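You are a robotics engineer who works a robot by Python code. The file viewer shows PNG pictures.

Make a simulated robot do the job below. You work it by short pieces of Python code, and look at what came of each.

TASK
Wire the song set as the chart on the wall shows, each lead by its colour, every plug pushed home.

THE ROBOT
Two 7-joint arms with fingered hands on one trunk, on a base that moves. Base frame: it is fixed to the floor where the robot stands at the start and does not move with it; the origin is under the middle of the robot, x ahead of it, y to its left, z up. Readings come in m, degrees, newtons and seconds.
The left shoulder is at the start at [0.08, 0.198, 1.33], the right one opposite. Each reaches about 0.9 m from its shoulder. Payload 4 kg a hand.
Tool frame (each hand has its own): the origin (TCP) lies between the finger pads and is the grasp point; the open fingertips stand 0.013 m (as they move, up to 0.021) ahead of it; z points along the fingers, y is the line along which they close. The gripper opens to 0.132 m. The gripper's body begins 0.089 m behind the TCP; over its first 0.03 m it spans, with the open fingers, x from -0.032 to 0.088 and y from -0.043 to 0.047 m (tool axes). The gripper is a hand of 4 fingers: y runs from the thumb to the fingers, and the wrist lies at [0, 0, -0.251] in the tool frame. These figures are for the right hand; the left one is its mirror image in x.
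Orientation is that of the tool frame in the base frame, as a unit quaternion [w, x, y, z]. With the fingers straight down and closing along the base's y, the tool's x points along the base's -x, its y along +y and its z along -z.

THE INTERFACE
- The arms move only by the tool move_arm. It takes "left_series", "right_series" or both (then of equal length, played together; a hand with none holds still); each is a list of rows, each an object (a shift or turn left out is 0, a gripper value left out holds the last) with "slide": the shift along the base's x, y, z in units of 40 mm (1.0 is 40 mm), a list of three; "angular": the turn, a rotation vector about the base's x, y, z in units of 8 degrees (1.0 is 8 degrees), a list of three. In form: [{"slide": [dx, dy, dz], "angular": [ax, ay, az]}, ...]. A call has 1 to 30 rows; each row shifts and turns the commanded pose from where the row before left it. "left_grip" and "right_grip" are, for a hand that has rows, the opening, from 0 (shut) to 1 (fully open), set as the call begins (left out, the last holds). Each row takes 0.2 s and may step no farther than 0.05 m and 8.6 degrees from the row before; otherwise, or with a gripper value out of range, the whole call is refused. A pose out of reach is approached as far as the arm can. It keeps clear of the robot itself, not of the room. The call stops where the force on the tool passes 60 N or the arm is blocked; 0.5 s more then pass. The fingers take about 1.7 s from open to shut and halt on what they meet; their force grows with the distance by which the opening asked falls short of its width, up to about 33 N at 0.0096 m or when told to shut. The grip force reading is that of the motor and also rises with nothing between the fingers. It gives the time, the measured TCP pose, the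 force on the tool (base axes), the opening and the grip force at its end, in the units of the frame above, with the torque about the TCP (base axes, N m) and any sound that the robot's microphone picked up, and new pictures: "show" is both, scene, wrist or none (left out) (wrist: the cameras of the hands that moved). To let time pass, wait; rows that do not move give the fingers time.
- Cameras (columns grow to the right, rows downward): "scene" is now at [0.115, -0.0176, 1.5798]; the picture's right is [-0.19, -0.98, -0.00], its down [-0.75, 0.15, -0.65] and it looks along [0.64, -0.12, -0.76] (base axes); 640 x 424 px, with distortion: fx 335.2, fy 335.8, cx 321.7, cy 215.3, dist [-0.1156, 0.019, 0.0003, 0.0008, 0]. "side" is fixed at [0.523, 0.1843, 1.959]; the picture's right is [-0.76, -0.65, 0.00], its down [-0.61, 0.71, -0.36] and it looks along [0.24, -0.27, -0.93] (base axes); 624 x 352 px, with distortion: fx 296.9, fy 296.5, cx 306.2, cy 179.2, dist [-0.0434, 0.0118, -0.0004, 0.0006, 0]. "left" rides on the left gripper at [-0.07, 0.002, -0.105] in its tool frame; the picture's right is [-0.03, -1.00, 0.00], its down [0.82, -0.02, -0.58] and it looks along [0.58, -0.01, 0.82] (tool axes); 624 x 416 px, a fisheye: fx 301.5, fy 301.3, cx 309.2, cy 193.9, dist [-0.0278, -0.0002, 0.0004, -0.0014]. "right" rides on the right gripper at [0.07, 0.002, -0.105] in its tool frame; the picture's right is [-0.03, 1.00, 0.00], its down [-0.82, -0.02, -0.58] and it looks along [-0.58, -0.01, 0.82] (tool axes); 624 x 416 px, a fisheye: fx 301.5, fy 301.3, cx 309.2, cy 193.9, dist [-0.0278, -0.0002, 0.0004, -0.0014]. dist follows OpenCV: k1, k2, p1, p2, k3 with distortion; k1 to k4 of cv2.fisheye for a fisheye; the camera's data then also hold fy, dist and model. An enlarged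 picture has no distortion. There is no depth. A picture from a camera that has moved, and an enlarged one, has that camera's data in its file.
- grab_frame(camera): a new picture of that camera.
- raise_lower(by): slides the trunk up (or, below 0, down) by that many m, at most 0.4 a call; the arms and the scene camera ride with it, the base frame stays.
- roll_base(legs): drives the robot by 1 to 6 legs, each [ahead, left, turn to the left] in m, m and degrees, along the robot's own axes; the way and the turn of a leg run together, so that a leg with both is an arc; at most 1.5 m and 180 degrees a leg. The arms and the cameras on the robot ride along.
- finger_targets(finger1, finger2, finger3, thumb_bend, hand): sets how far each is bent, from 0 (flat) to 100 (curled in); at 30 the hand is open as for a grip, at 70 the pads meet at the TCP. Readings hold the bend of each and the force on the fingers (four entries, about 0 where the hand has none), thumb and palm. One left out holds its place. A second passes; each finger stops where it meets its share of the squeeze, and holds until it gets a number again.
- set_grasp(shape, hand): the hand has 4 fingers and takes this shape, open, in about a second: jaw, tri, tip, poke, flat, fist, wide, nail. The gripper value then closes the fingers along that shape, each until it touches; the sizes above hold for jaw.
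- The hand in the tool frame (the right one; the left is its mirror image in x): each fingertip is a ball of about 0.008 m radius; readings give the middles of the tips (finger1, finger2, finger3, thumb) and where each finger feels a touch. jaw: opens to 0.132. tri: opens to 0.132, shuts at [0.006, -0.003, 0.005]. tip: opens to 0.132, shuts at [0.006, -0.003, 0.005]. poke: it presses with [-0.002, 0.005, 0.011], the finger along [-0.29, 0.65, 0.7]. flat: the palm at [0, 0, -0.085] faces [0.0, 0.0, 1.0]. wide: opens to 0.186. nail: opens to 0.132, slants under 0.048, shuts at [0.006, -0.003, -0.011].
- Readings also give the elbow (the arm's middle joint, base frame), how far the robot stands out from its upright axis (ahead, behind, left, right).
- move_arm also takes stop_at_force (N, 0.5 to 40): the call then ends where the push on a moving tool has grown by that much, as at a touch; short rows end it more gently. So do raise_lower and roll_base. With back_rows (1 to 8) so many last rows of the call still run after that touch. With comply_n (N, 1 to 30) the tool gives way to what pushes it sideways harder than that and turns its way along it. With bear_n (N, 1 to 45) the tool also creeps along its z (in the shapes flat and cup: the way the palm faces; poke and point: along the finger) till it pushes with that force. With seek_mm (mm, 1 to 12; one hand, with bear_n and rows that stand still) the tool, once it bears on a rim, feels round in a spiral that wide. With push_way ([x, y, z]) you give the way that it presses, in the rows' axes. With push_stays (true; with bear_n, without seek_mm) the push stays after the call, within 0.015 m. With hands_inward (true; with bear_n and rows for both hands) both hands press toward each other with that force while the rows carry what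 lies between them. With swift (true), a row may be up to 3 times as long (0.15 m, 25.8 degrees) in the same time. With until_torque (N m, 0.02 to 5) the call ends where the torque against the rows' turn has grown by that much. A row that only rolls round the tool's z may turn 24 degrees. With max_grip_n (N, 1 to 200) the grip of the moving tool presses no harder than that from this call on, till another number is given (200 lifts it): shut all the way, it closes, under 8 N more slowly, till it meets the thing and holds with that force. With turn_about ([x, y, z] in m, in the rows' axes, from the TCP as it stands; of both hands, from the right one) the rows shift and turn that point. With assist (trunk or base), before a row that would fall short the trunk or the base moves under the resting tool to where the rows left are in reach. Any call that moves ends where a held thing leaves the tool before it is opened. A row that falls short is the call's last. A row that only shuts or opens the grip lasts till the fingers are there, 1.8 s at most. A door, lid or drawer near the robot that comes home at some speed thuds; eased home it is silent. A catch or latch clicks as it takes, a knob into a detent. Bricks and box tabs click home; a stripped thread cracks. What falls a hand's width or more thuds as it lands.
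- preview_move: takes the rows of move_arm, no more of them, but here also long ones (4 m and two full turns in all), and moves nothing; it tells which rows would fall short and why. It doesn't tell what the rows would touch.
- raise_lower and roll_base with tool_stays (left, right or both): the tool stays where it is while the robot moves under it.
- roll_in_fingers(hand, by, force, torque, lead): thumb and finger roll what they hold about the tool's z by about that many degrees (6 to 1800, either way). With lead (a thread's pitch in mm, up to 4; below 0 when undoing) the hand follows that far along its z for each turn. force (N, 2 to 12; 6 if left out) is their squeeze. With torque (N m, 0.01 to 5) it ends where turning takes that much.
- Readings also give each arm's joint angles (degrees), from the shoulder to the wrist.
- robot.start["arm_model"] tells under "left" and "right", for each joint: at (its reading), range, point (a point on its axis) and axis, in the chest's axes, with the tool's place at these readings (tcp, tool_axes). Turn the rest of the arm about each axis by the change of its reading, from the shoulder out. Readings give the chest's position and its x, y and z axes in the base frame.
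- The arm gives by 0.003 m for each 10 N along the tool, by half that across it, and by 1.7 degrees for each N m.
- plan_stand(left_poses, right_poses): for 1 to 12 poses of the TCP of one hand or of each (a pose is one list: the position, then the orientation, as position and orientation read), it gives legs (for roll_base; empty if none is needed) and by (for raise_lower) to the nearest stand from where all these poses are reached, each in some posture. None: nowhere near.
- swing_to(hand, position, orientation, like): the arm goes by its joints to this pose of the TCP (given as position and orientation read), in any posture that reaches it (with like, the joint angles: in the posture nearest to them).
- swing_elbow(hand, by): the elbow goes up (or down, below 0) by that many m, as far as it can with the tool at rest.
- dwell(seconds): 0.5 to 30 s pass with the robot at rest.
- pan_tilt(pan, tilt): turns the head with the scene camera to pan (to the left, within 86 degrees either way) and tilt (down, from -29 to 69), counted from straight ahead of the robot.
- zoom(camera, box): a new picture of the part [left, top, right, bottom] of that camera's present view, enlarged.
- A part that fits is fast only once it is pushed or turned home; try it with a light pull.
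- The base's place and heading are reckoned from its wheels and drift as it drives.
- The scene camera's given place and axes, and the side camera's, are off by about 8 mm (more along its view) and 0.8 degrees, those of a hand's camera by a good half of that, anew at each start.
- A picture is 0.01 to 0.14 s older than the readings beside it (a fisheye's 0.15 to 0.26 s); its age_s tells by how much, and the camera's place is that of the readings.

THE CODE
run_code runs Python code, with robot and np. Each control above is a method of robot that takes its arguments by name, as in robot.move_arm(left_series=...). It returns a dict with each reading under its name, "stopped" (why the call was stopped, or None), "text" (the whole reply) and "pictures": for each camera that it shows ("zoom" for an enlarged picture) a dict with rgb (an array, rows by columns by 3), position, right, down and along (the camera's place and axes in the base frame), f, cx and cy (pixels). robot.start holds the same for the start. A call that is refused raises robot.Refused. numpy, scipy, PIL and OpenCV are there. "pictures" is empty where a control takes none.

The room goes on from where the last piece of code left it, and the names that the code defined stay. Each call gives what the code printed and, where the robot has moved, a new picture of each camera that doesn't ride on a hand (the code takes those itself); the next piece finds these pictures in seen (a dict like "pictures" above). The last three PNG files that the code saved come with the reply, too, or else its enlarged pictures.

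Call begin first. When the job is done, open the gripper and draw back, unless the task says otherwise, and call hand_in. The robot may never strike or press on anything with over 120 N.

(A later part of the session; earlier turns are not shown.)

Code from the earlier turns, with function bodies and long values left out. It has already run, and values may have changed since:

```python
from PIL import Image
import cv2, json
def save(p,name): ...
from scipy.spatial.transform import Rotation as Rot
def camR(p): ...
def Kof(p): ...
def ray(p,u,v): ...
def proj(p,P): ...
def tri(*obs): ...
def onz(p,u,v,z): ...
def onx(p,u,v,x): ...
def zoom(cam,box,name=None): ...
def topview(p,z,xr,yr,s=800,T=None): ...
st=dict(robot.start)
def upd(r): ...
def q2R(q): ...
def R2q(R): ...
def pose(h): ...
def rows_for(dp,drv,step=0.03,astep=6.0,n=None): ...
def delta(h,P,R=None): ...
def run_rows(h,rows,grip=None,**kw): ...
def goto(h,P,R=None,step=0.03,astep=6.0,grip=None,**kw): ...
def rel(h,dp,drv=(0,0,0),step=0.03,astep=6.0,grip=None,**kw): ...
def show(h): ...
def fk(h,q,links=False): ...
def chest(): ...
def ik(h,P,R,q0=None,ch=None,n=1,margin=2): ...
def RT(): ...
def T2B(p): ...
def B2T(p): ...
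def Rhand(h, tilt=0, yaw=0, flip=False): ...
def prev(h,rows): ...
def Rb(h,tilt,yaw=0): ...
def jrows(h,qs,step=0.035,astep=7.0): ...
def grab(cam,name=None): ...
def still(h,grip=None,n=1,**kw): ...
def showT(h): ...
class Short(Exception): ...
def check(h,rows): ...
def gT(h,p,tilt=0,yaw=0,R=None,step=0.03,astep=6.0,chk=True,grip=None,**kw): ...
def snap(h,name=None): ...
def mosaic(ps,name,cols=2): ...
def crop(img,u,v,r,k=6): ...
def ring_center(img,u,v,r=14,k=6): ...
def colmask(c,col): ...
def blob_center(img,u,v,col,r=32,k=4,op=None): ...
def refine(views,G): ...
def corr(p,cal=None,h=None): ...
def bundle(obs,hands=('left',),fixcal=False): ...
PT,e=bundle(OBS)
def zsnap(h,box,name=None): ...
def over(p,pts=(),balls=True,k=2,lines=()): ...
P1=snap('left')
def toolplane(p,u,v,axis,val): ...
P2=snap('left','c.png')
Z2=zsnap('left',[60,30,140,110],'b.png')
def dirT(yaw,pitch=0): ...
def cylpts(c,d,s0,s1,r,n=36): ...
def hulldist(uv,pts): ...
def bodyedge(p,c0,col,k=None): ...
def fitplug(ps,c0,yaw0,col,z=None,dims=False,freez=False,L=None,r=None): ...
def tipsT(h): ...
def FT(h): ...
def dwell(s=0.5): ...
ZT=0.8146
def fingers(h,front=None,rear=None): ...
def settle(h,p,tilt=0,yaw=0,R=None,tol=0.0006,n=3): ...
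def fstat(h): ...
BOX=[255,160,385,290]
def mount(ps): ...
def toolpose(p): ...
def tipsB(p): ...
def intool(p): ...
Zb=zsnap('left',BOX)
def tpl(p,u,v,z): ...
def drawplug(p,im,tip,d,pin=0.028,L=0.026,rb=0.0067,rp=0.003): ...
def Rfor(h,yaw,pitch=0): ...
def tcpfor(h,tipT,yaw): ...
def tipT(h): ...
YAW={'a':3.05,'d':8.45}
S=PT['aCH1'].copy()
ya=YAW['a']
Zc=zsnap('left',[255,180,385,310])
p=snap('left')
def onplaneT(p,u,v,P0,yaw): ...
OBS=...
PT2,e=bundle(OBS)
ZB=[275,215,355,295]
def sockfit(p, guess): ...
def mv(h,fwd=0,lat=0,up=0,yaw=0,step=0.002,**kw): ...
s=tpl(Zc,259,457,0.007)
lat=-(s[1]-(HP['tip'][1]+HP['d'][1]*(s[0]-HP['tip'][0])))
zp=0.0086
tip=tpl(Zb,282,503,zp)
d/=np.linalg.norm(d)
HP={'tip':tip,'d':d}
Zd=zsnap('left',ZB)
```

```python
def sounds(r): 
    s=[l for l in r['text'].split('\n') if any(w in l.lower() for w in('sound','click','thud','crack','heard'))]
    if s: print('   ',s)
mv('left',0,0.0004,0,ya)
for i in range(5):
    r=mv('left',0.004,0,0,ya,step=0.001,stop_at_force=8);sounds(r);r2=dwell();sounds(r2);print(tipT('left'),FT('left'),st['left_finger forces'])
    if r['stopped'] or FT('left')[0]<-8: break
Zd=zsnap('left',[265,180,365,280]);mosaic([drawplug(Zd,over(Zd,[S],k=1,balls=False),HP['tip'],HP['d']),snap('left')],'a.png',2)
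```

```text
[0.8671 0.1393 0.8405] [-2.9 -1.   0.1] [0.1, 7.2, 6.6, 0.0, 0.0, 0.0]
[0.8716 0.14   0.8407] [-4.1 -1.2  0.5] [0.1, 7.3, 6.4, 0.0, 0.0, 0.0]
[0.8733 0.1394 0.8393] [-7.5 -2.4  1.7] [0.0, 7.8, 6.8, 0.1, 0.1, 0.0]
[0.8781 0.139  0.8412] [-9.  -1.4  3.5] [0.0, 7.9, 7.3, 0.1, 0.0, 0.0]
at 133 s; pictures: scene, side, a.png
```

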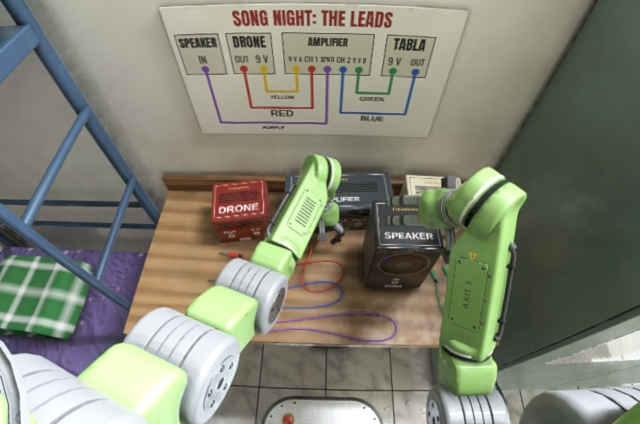

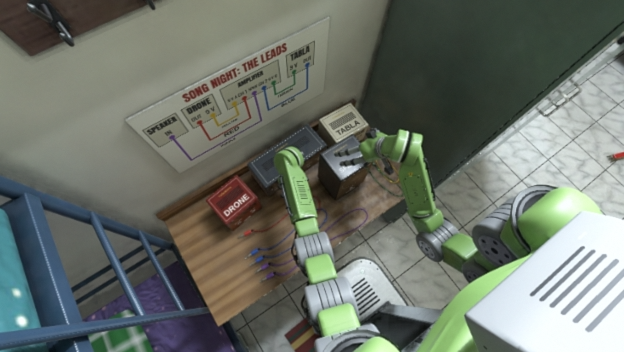

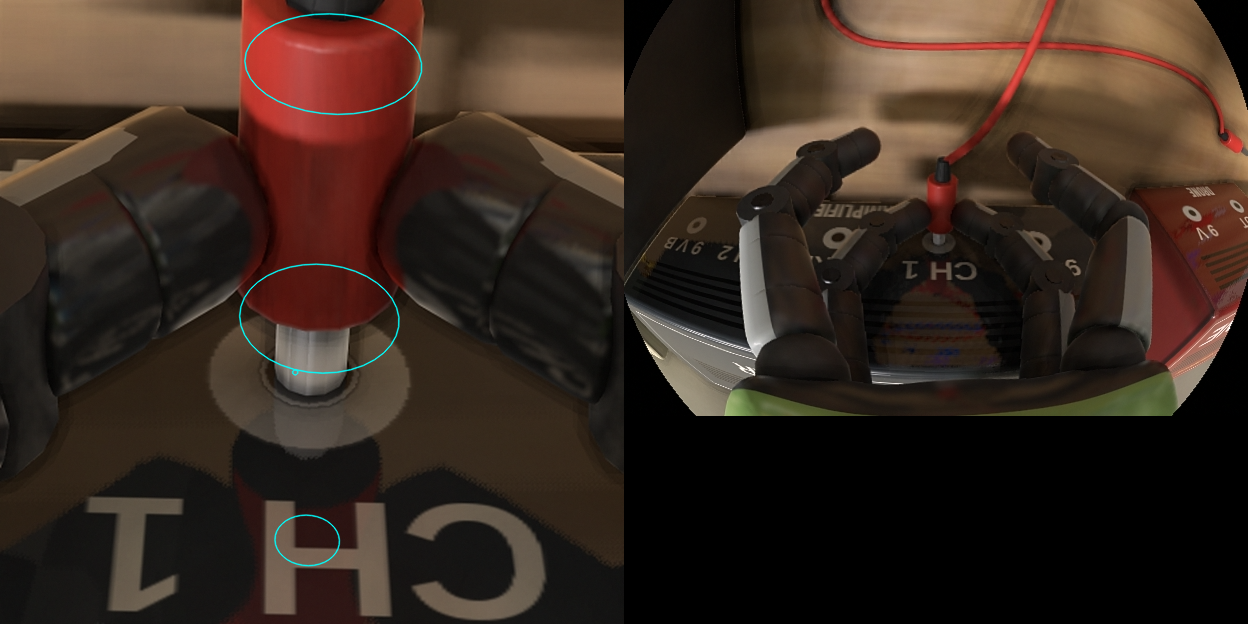

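```python
Ze=zsnap('left',[255,140,385,270])
mv('left',-0.0015,0,0,ya);fingers('left',front=62);dwell();fstat('left');showT('left')
mv('left',-0.008,0,0,ya);dwell()
Zf=zsnap('left',[255,150,385,280]);mosaic([drawplug(Ze,over(Ze,[S],k=1),HP['tip'],HP['d']),drawplug(Zf,over(Zf,[S],k=1),HP['tip'],HP['d'])],'a.png',2);showT('left')
```

```text
bend [54.0, 62.0, 62.0, 54.0] ff [0.1, 0.2, 0.1, 0.1, 0.0, 0.1] gf 0.0 tips [[-0.0179, 0.0338, 0.0053], [0.0176, 0.0209, 0.0046], [0.0188, -0.0212, 0.0055], [-0.0184, -0.0342, 0.0052]] F [-0.7 -0.6 -0.1]
left pT [0.823  0.1357 0.8472] zT [-0.0016 -0.0023 -1.    ] xT [ 0.998   0.0634 -0.0018] FT [-0.7 -0.6 -0.1] w 0.0536 q [-19.4, 35.1, 2.6, 50.6, 146.3, 106.7, 79.4] chest 1.395
left pT [0.8144 0.1351 0.8497] zT [-0.0016 -0.0023 -1.    ] xT [ 0.998   0.0634 -0.0018] FT [-0.   0.1  0.1] w 0.0536 q [-19.7, 32.7, 3.7, 53.1, 145.4, 108.5, 78.8] chest 1.395
at 137 s; pictures: scene, side, a.png
```

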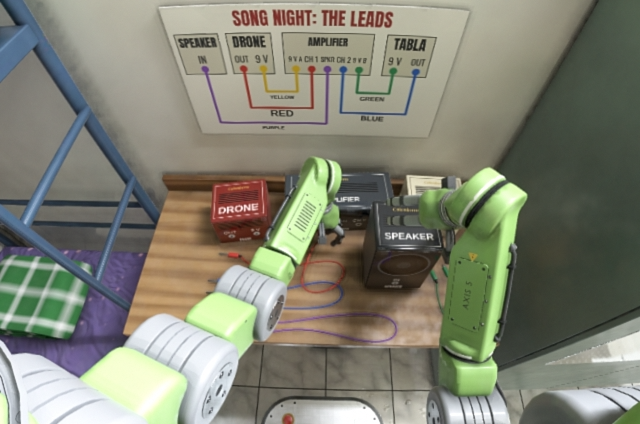

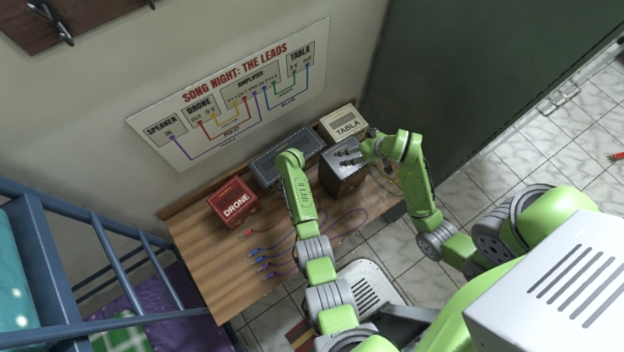

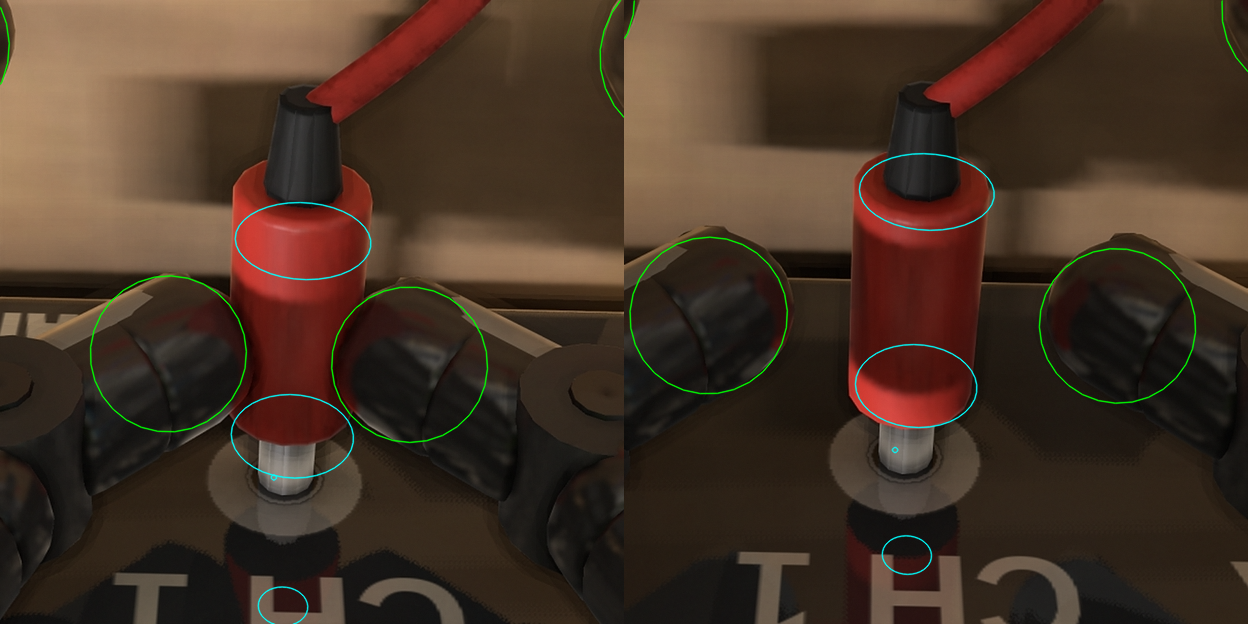

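```python
mv('left',-0.002,-0.0004,-0.003,ya)
still('left',0.2,n=2);r=still('left',0.0,n=3,max_grip_n=200);dwell();fstat('left');showT('left');print([l for l in r['text'].split('\n') if 'touch' in l])
Zf=zsnap('left',[240,110,400,270]);mosaic([over(Zf,[S],k=1)],'a.png',1)
```

```text
bend [72.0, 68.0, 69.0, 70.0] ff [0.0, 29.3, 29.1, 0.1, 0.1, 0.0] gf 33.6 tips [[-0.0181, 0.0037, 0.0048], [0.0178, 0.012, 0.0052], [0.0184, -0.0092, 0.0044], [-0.0193, -0.0039, 0.0061]] F [-0.4  1.8  0. ]
left pT [0.8125 0.1342 0.8466] zT [-0.0036 -0.0026 -1.    ] xT [ 0.998   0.0634 -0.0038] FT [-0.4  1.8  0. ] w 0.0 q [-19.9, 32.6, 3.5, 53.1, 145.5, 108.2, 79.1] chest 1.395
['left_touch: [-, [0.0183, 0.0084, 0.0061], [0.0179, -0.0058, 0.0046], -]']
at 142 s; pictures: scene, side, a.png
```

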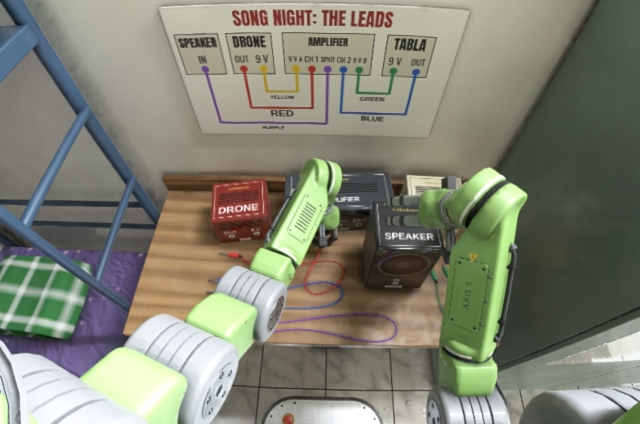

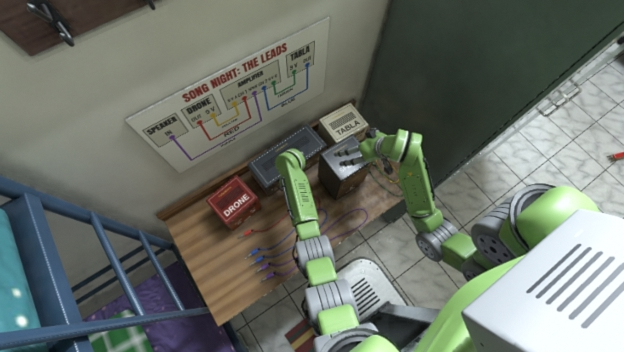

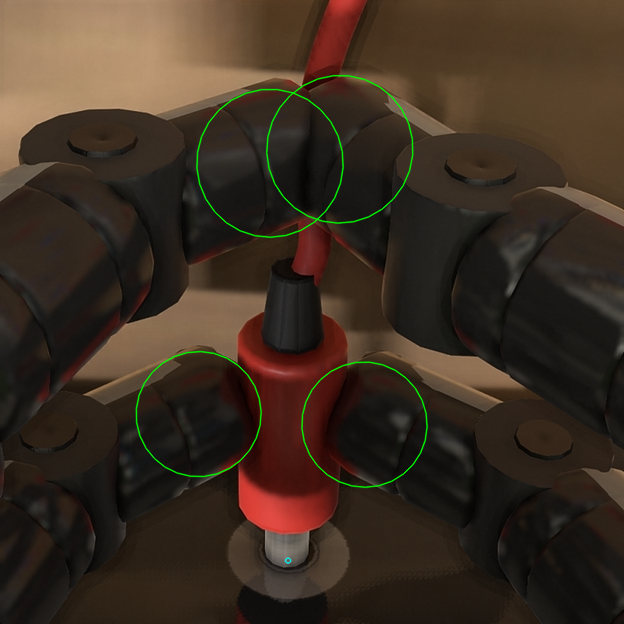

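```python
SC0=zoom('scene',[200,160,460,300]);SD0=zoom('side',[190,90,400,240])
mv('left',0,0.0005,0,ya)
for i in range(9):
    r=mv('left',0.002,0,0,ya,step=0.001,stop_at_force=15);sounds(r);r2=dwell();sounds(r2);print(tipT('left'),FT('left'),st['left_finger forces'])
    if r['stopped'] or FT('left')[0]<-20: break
Zf=zsnap('left',[240,110,400,270]);mosaic([over(Zf,[S],k=1,balls=False),zoom('side',[190,90,400,240])],'a.png',2)
```

```text
[0.8702 0.1383 0.8375] [-3.5 -0.8 -0.5] [0.0, 30.3, 28.9, 0.0, 0.1, 0.0]
[0.8704 0.1385 0.8373] [-7.3 -0.8 -0.1] [0.0, 30.6, 29.0, 0.0, 0.0, 0.0]
[0.8715 0.14   0.8358] [-10.8  -1.    1.3] [0.1, 30.5, 29.5, 0.0, 0.0, 0.0]
[0.8727 0.1393 0.8364] [-13.5   1.    2.8] [0.0, 30.5, 30.7, 0.0, 0.1, 0.0]
[0.8774 0.1387 0.8363] [-8.8  0.4  1. ] [0.0, 30.4, 30.3, 0.1, 0.0, 0.1]
[0.879  0.1398 0.8354] [-9.6 -0.8  0.2] [0.1, 30.6, 30.2, 0.0, 0.0, 0.0]
[0.8799 0.1404 0.836 ] [-9.3  0.3  0.5] [0.0, 30.5, 30.2, 0.0, 0.1, 0.1]
    ['heard: snap']
[0.882  0.1399 0.8359] [-9.  -1.   0.2] [0.0, 30.7, 30.0, 0.1, 0.1, 0.0]
[0.8823 0.1399 0.8355] [-13.8  -0.1  -0.1] [0.1, 30.7, 30.3, 0.1, 0.1, 0.1]
at 154 s; pictures: scene, side, a.png
```

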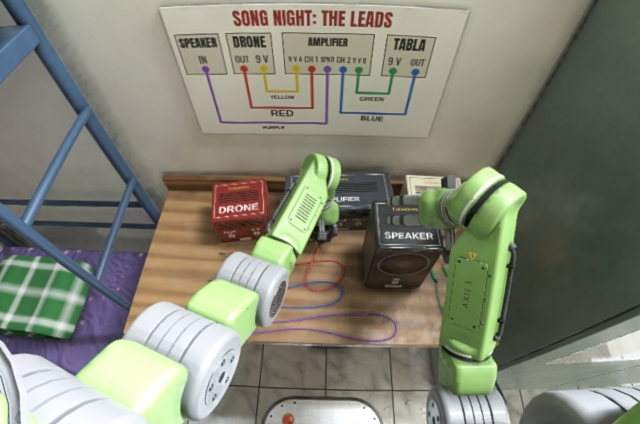

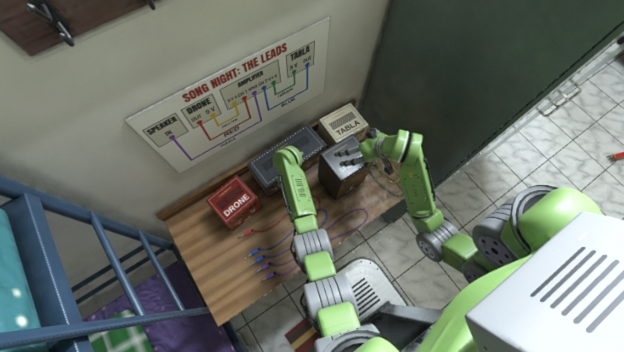

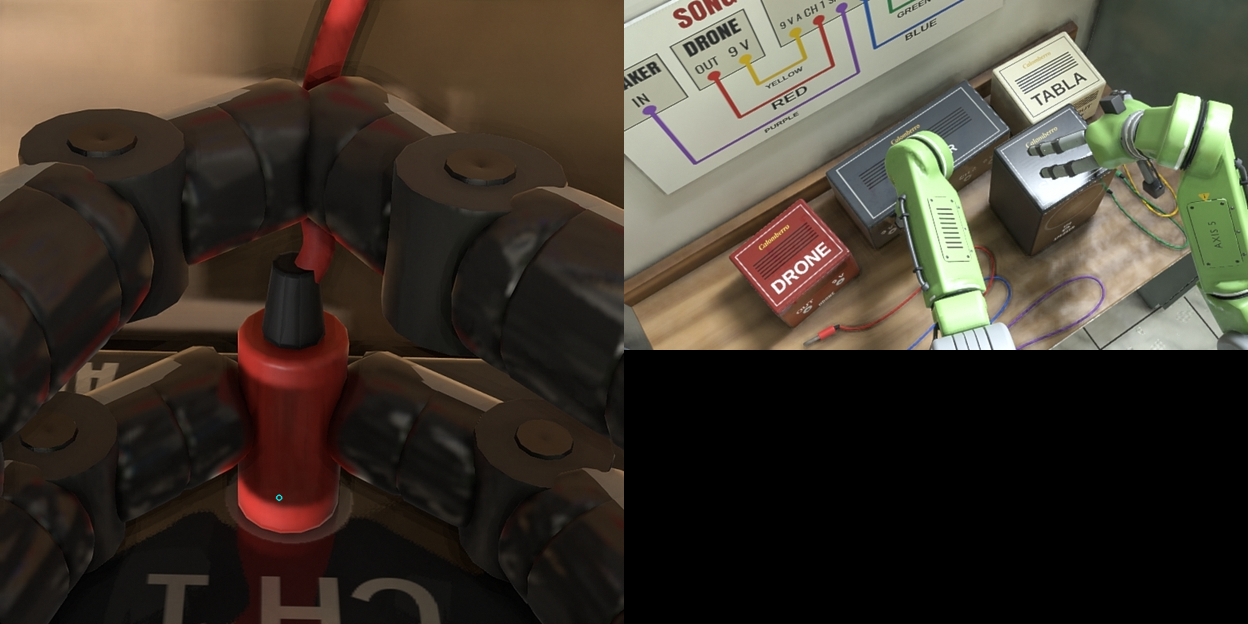

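```python
mv('left',-0.004,0,0,ya);print(FT('left'))
still('left',0.22,n=4);fstat('left')
mv('left',-0.01,0,0.06,ya,step=0.01);still('left',0.6)
gT('left',[0.76,0.20,0.92],10,0);dwell()
p=snap('left');Image.fromarray(over(p,[PT2[k] for k in PT2 if k[0] in 'ad'],balls=False)).save('a.png')
gT('left',[0.72,0.33,0.90],0,70);dwell();P3=snap('left','b.png');showT('left')
```

```text
[-7.7 -0.2 -0.4]
bend [61.0, 61.0, 61.0, 61.0] ff [0.0, 0.1, 0.1, 0.1, 0.0, 0.0] gf 0.1 tips [[-0.018, 0.0232, 0.0047], [0.0189, 0.0226, 0.0051], [0.0175, -0.0227, 0.005], [-0.0196, -0.0228, 0.0052]] F [0.6 0.9 0.5]
left pT [0.7202 0.3286 0.9001] zT [ 0.0031  0.0055 -1.    ] xT [0.3432 0.9392 0.0062] FT [ 0.4 -0.6  0.1] w 0.0787 q [1.9, 1.5, 19.7, 88.6, 124.8, 141.2, 103.3] chest 1.395
at 166 s; pictures: scene, side, a.png, b.png
```

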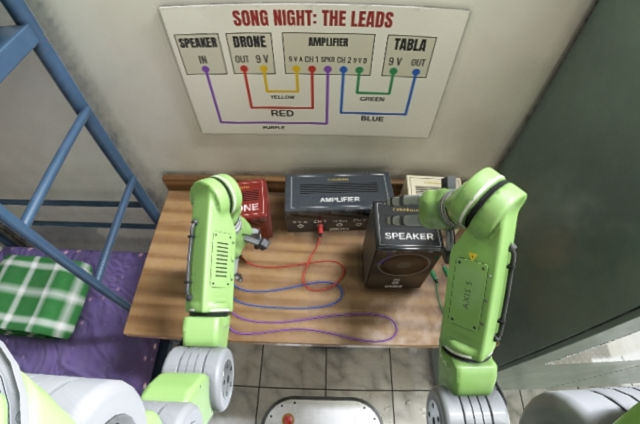

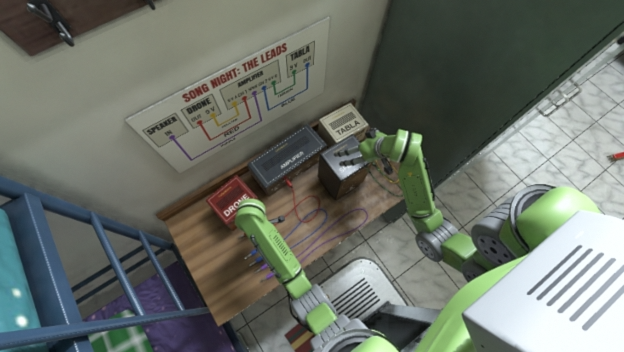

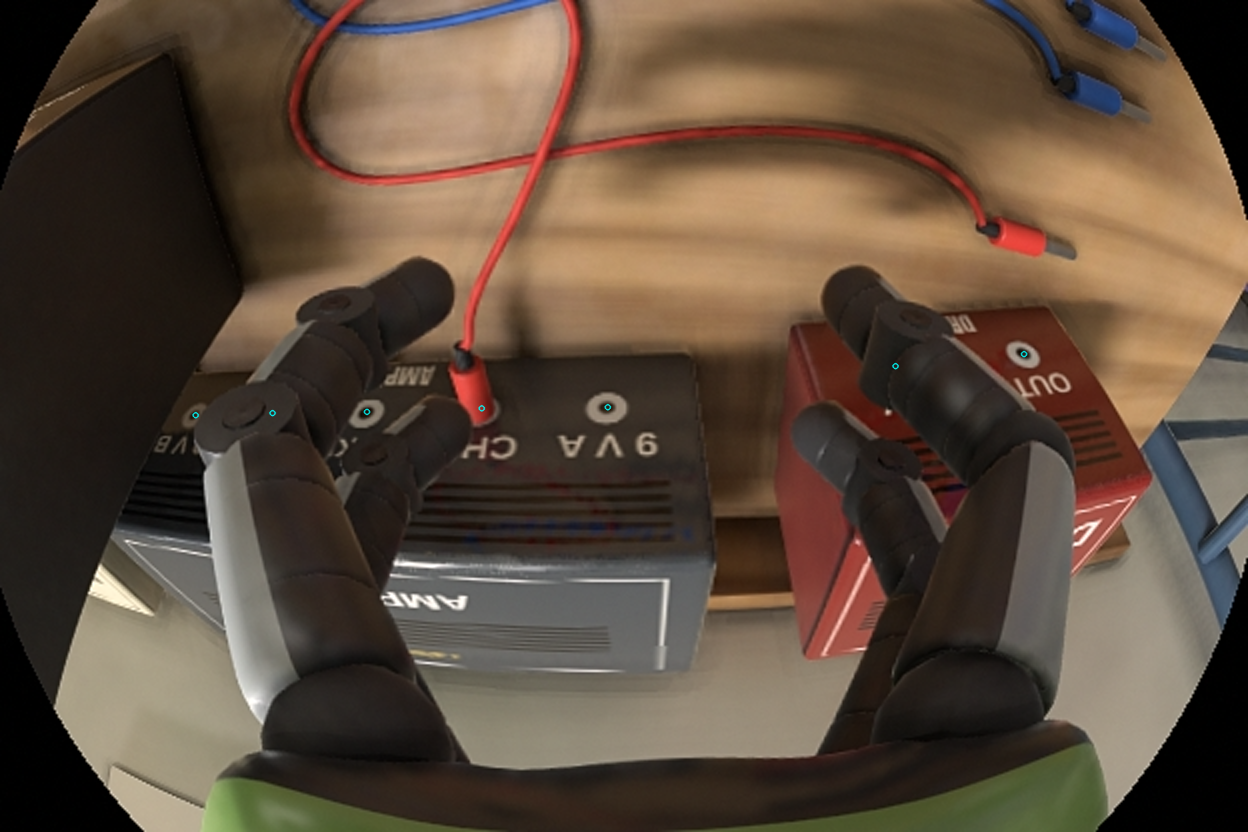

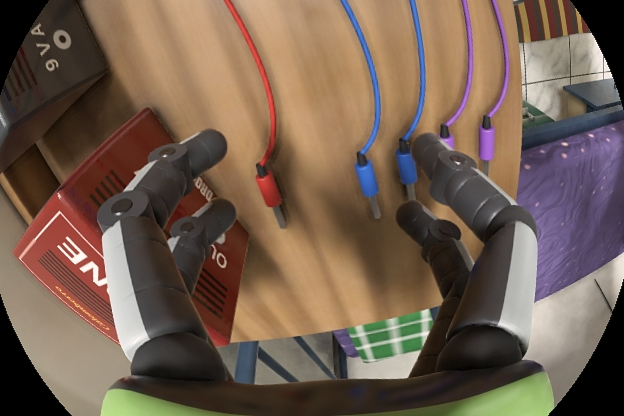

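```python
cc,yy=fitplug([P3],[0.769,0.377,0.8075],90,'red')
gT('left',[0.75,0.375,0.87],0,0)
fingers('left',front=69,rear=35)
tcp=np.array([cc[0]+0.021-0.018,cc[1]+0.002,0.845]);gT('left',tcp,0,0,step=0.01);dwell();print(tipsT('left'))
p=snap('left');Image.fromarray(over(p,[cc],k=1)).save('a.png')
r=rel('left',[0,0,ZT+0.0015-pose('left')[0][2]],step=0.003,stop_at_force=4);print(tipsT('left'));p1=snap('left')
if not r['stopped']:
    r=mv('left',-0.033,0,0,0,step=0.003,stop_at_force=5)
p2=snap('left')
rel('left',[0,0,0.05],step=0.01);still('left',0.6)
gT('left',[0.735,0.35,0.87],0,85);dwell();P3=snap('left');mosaic([p,p1,p2,P3],'a.png')
```

```text
red c [0.7741 0.3775 0.8075] yaw 84.4 L 0.0270 r 0.0070 rms mm 0.55
[[0.7576 0.3138 0.8399]
 [0.7937 0.3687 0.8397]
 [0.794  0.3888 0.8399]
 [0.7578 0.446  0.8411]]
[[0.7586 0.3126 0.8104]
 [0.7947 0.3676 0.8102]
 [0.7949 0.3876 0.8104]
 [0.7587 0.4448 0.8116]]
at 182 s; pictures: scene, side, a.png
```

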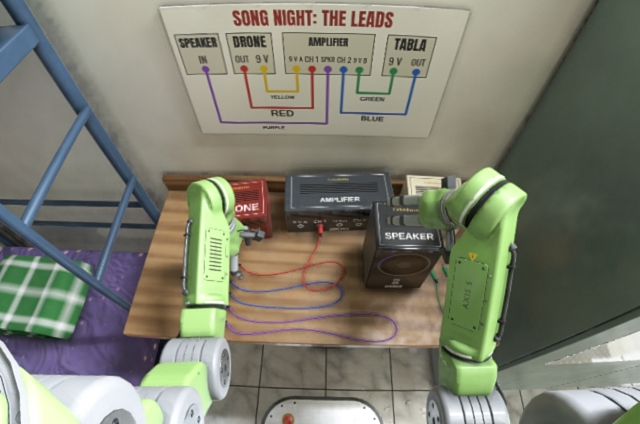

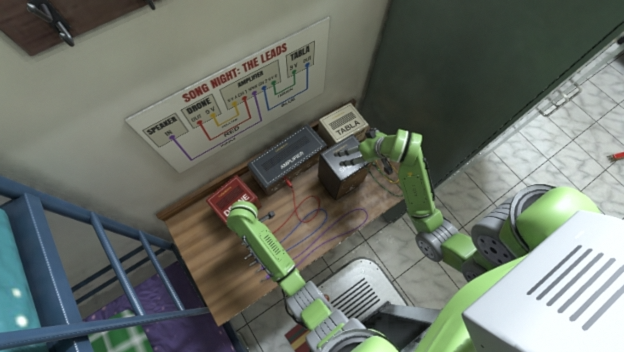

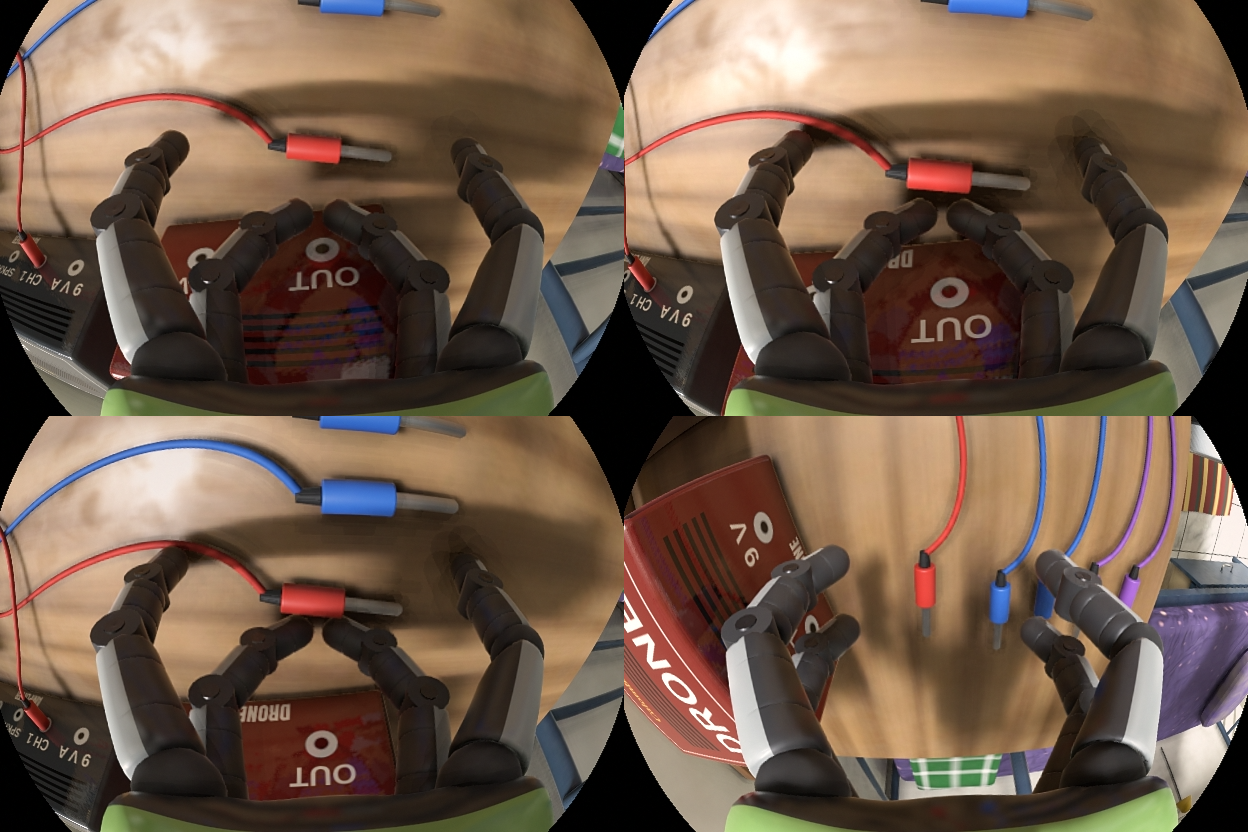

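```python
ZP=0.8072
BOXH={'left':[255,160,385,290]}
def hover(h,c0,yaw0,col,back=0.003,side=0.0,front=62,rear=54,zh=0.838,L=None,r=None,zp=None):
    zp=zp or ZP
    def tcp(c,y,z):
        t=np.array(c)-dirT(y)*(0.018+back)+dirT(y+90)*side;return [t[0],t[1],z]
    fingers(h,front,rear)
    z0=max(pose(h)[0][2],zh)
    gT(h,tcp(c0,yaw0,z0),0,yaw0,step=0.02);gT(h,tcp(c0,yaw0,zh),0,yaw0,step=0.008,stop_at_force=5);dwell()
    p=snap(h);c,y=fitplug([p],[c0[0],c0[1],zp],yaw0,col,L=L,r=r)
    # correction worked out in the picture's own frame, so that reading noise cancels
    Pt,Rt=toolpose(p);want=T2B(tcp(c,y,zh));dp=want-Pt;dp[2]=0
    drv=np.degrees(Rot.from_matrix(Rhand(h,0,y)@pose(h)[1].T).as_rotvec());print('corr',B2T(dp),drv.round(1))
    if np.linalg.norm(dp)>0.02 or np.linalg.norm(drv)>25: raise Short('big correction')
    rel(h,dp,drv,step=0.004,astep=3);dwell()
    p=snap(h);return c,y,p
def down(h,dz=0.0012):
    r=rel(h,[0,0,ZT+dz-pose(h)[0][2]],step=0.002,stop_at_force=4.5);dwell();print('down z',pose(h)[0][2],FT(h),st[h+'_finger forces']);return r
def pinch(h):
    for b in(65,70): fingers(h,front=b)
    dwell();fstat(h);print('z',pose(h)[0][2],toolpose(snap(h))[0][2])
cc,yy=fitplug([P3],[0.745,0.377,ZP],85,'red')
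cc,yy,p=hover('left',cc,yy,'red');down('left');p1=snap('left');pinch('left')
Za=zsnap('left',BOX)
mosaic([over(p,[cc],k=1),over(p1,[cc],k=1),over(Za,k=1)],'a.png')
```

```text
red c [0.7484 0.3768 0.8072] yaw 86.8 L 0.0270 r 0.0070 rms mm 0.45
red c [0.7469 0.3766 0.8072] yaw 87.3 L 0.0270 r 0.0070 rms mm 0.63
corr [-0.001   0.0001  0.    ] [ 0.1 -0.1  0.1]
down z 0.8165 [0.8 0.1 0.4] [0.0, 0.0, 0.0, 0.0, 0.1, 0.0]
bend [54.0, 67.0, 67.0, 53.0] ff [0.0, 10.9, 10.9, 0.0, 0.0, 0.0] gf 10.5 tips [[-0.0176, 0.0348, 0.0055], [0.0181, 0.0123, 0.0071], [0.018, -0.012, 0.0074], [-0.0197, -0.0344, 0.0049]] F [0.1 0.2 2.4]
z 0.817 0.8183522205587228
at 192 s; pictures: scene, side, a.png
```

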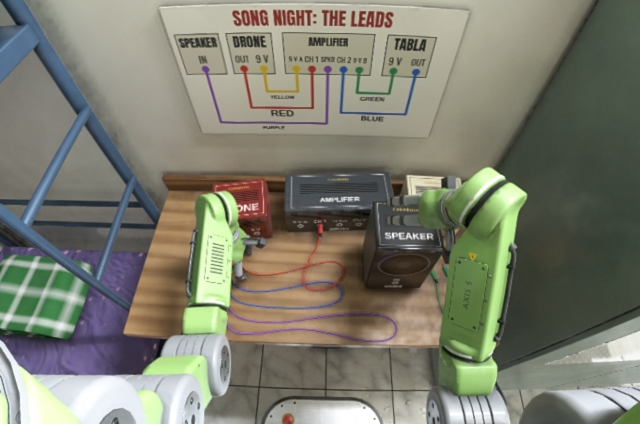

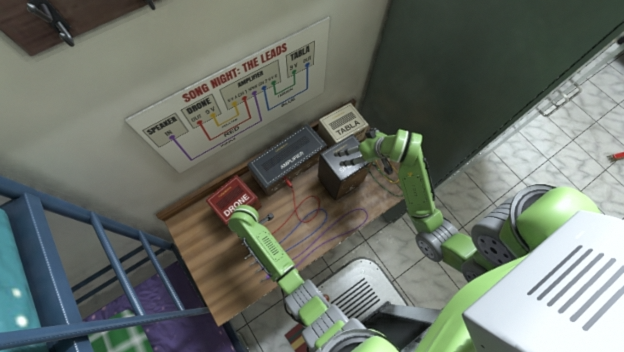

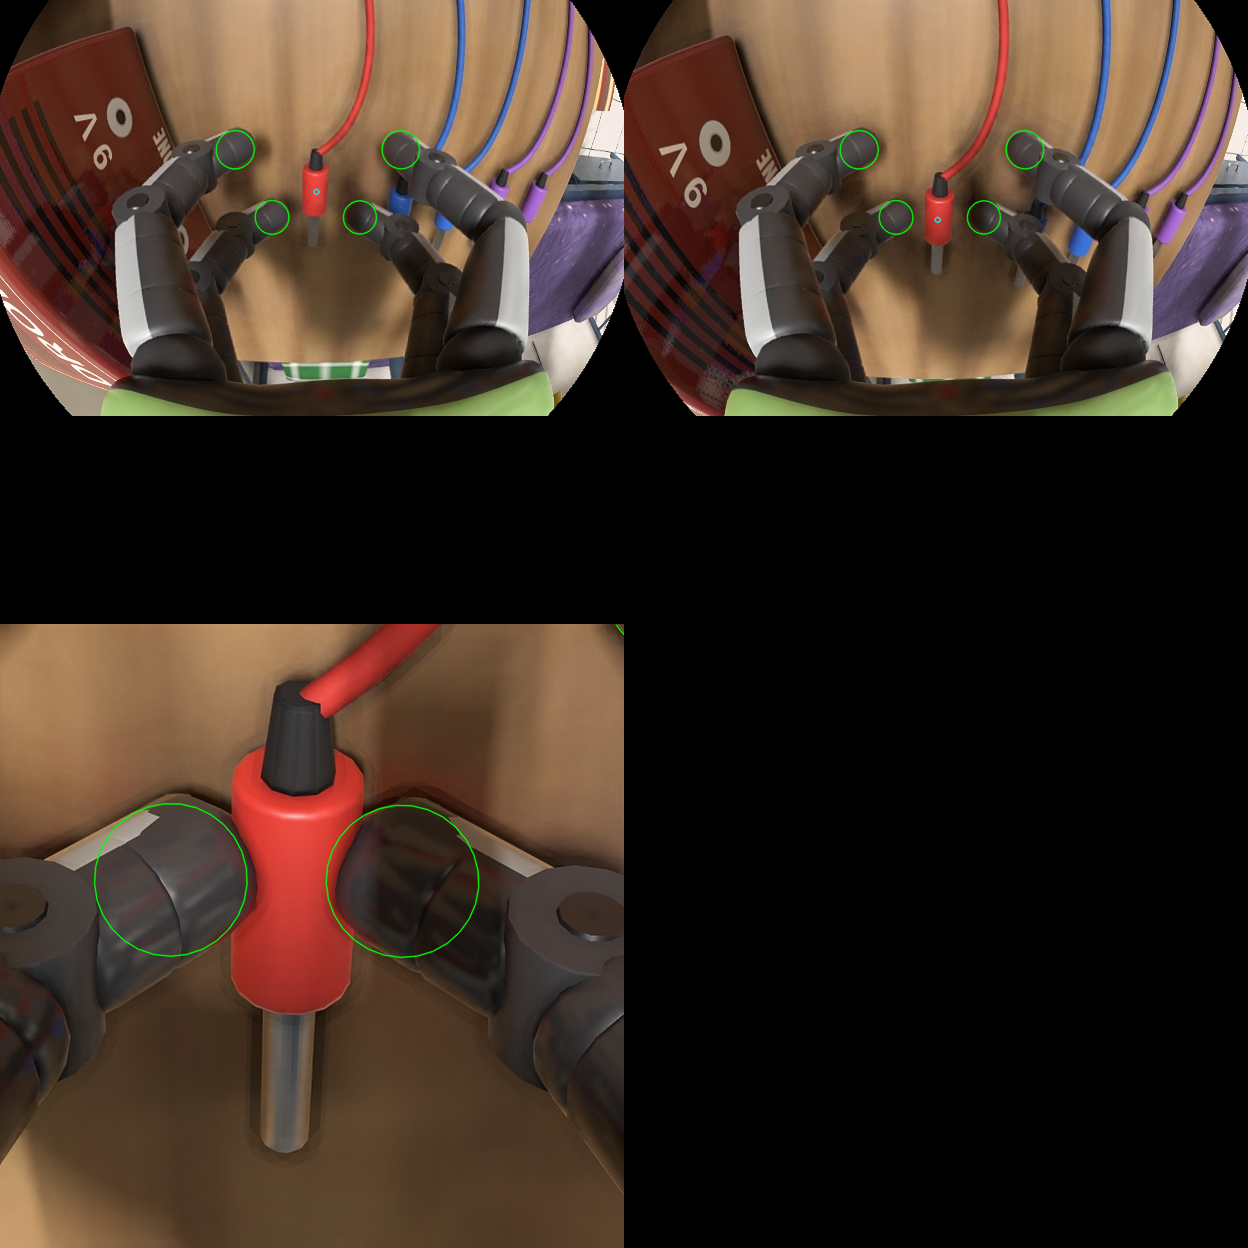

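```python
def setHP(p,tipuv,rearuv,zp):
    global HP
    tip=tpl(p,*tipuv,zp);d=tip-tpl(p,*rearuv,zp);L=np.linalg.norm(d);d/=L;HP={'tip':tip,'d':d};print(HP,L)
setHP(Za,(285,514),(298,160),0.0096)
rel('left',[0,0,0.035],step=0.005);dwell();fstat('left')
PT.update(PT2);S=PT['dOUT'].copy();S[2]=0.8385;ya=YAW['d']
gT('left',[0.73,0.365,0.865],0,45,step=0.015,astep=5)
t,R=tcpfor('left',S-dirT(ya)*0.025,ya);gT('left',t+[0,0,0.005],R=R,step=0.015,astep=5)
t,R=tcpfor('left',S-dirT(ya)*0.007,ya);gT('left',t,R=R,step=0.004);dwell();showT('left');print(tipT('left'),S);fstat('left')
ZB=[272,215,358,301]
def look(h,S=None,box=None,name='a.png',extra=[],**k):
    global Zd
    Zd=zsnap(h,box or ZB);im=over(Zd,[S] if S is not None else [],k=1,balls=False)
    mosaic([drawplug(Zd,im,HP['tip'],HP['d'],**k)]+extra,name,1+len(extra))
look('left',S,extra=[snap('left')])
```

```text
{'tip': array([ 0.0616, -0.0012,  0.0096]), 'd': array([ 1.    , -0.0087,  0.    ])} 0.05422081039033235
bend [54.0, 67.0, 67.0, 53.0] ff [0.0, 9.8, 9.8, 0.0, 0.0, 0.0] gf 10.3 tips [[-0.0176, 0.0348, 0.0055], [0.0181, 0.0123, 0.0071], [0.018, -0.012, 0.0074], [-0.0197, -0.0344, 0.0049]] F [ 0.1 -0.6  0.1]
left pT [0.7496 0.3724 0.8482] zT [-0.0035 -0.0028 -1.    ] xT [ 0.99    0.1412 -0.0039] FT [ 0.9 -0.4  0.6] w 0.0546 q [7.8, 7.8, 16.9, 73.9, 137.8, 122.3, 48.4] chest 1.395
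[0.8103 0.3822 0.8384] [0.8181 0.3829 0.8385]
bend [54.0, 67.0, 67.0, 53.0] ff [0.0, 9.6, 9.6, 0.0, 0.0, 0.0] gf 9.5 tips [[-0.0176, 0.0348, 0.0055], [0.0181, 0.0123, 0.0071], [0.018, -0.012, 0.0074], [-0.0197, -0.0344, 0.0049]] F [ 0.9 -0.4  0.6]
at 201 s; pictures: scene, side, a.png
```

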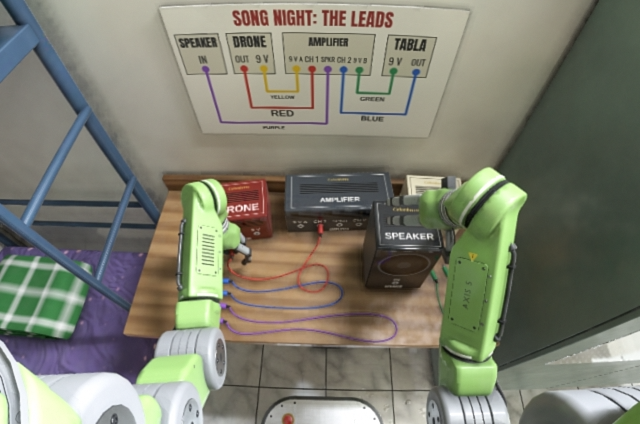

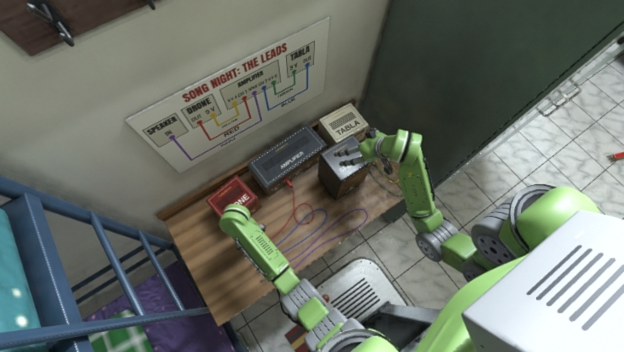

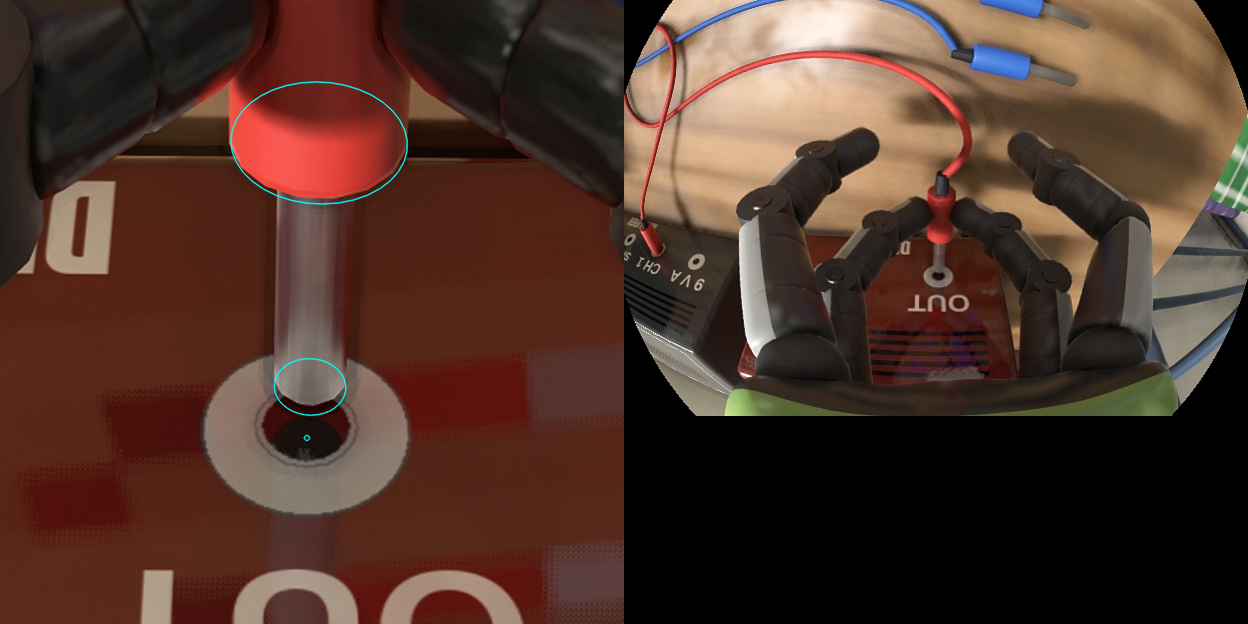

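```python
mv('left',0.001,-0.0001,0.0018,ya);dwell();Z0=zsnap('left',ZB)
def feed(h,dist,ya,chunk=0.005,fmax=4):
    n=int(np.ceil(dist/chunk-1e-6))
    for i in range(n):
        r=mv(h,dist/n,0,0,ya,step=0.001,stop_at_force=fmax);sounds(r);r2=dwell();sounds(r2);f=FT(h);print(tipT(h),f,st[h+'_finger forces'][1:3])
        if r['stopped'] or f@dirT(ya)<-fmax: break
feed('left',0.02,ya)
look('left',S,extra=[Z0])
```

```text
[0.8169 0.3831 0.8404] [ 0.2  0.8 -0.3] [9.6, 9.6]
[0.8218 0.3854 0.8406] [-0.3 -0.4  0.5] [9.8, 9.4]
[0.825  0.3848 0.841 ] [-2.6 -0.6 -0.2] [9.8, 9.5]
[0.8305 0.3854 0.8398] [-3.1 -0.6 -1.1] [10.0, 9.6]
at 209 s; pictures: scene, side, a.png
```

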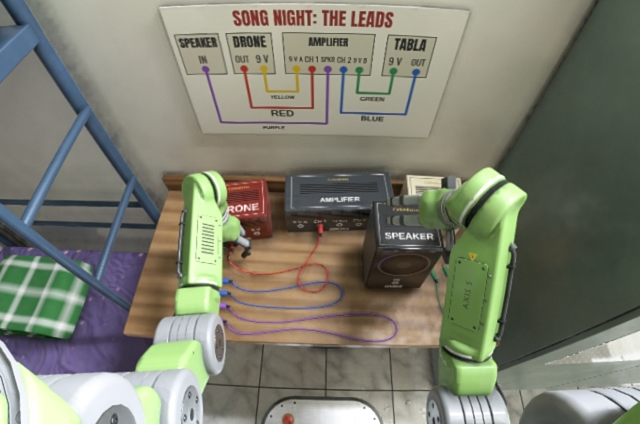

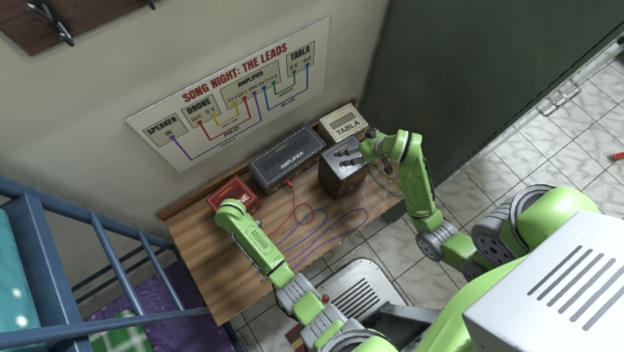

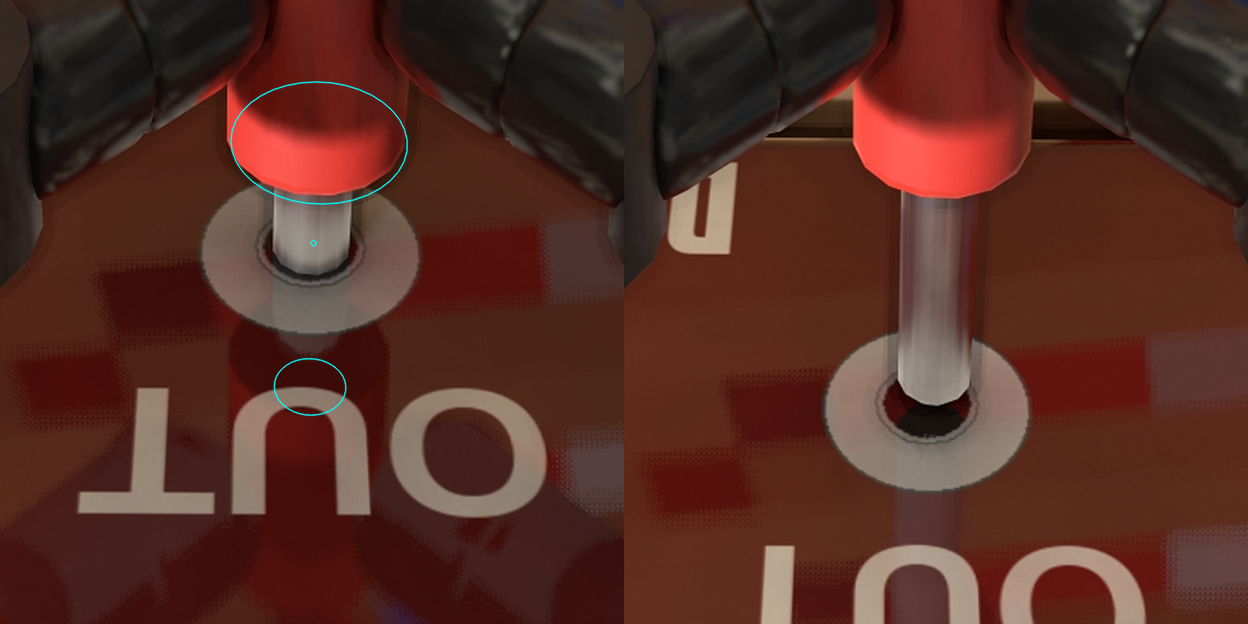

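```python
def regrip(h,ya,dz=-0.0035,back=0.0):
    mv(h,-0.0005,0,0,ya);fingers(h,front=62);mv(h,-back,0,dz,ya)
    still(h,0.2,n=2);still(h,0.0,n=3,max_grip_n=200);dwell();fstat(h)
def home(h,ya,n=12,fmax=20,step=0.002):
    snapped=False;t0=tipT(h)
    for i in range(n):
        r=mv(h,step,0,0,ya,step=0.001,stop_at_force=15);r2=dwell();f=FT(h);s=[l for x in(r,r2) for l in x['text'].split('\n') if 'heard' in l]
        print('%.1f'%((tipT(h)-t0)@dirT(ya)*1e3),f,st[h+'_finger forces'][1:3],s)
        snapped|=any('snap' in l or 'click' in l for l in s)
        if r['stopped'] or f@dirT(ya)<-fmax or (snapped and f@dirT(ya)<-12): break
    return snapped
regrip('left',ya);SD1=zoom('side',[190,150,290,250])
home('left',ya,n=5)
look('left',S,box=[240,110,400,270],extra=[np.vstack([SD1['rgb'],zoom('side',[190,150,290,250])['rgb']])])
```

```text
bend [72.0, 68.0, 70.0, 70.0] ff [0.0, 28.2, 27.1, 0.1, 0.0, 0.0] gf 32.8 tips [[-0.0188, 0.0033, 0.0041], [0.0182, 0.0116, 0.0033], [0.0184, -0.0101, 0.0038], [-0.0189, -0.0042, 0.0046]] F [-2.8  0.5  0.6]
0.5 [-5.8  0.8  0.6] [28.4, 28.2] []
-0.1 [-10.2   0.2   2.7] [28.7, 29.6] []
0.4 [-13.   -0.3   2.9] [28.3, 30.1] []
1.9 [-13.6   1.    3.3] [27.8, 30.2] []
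5.7 [-13.1  -0.2   3.3] [28.0, 29.6] []
at 221 s; pictures: scene, side, a.png
```

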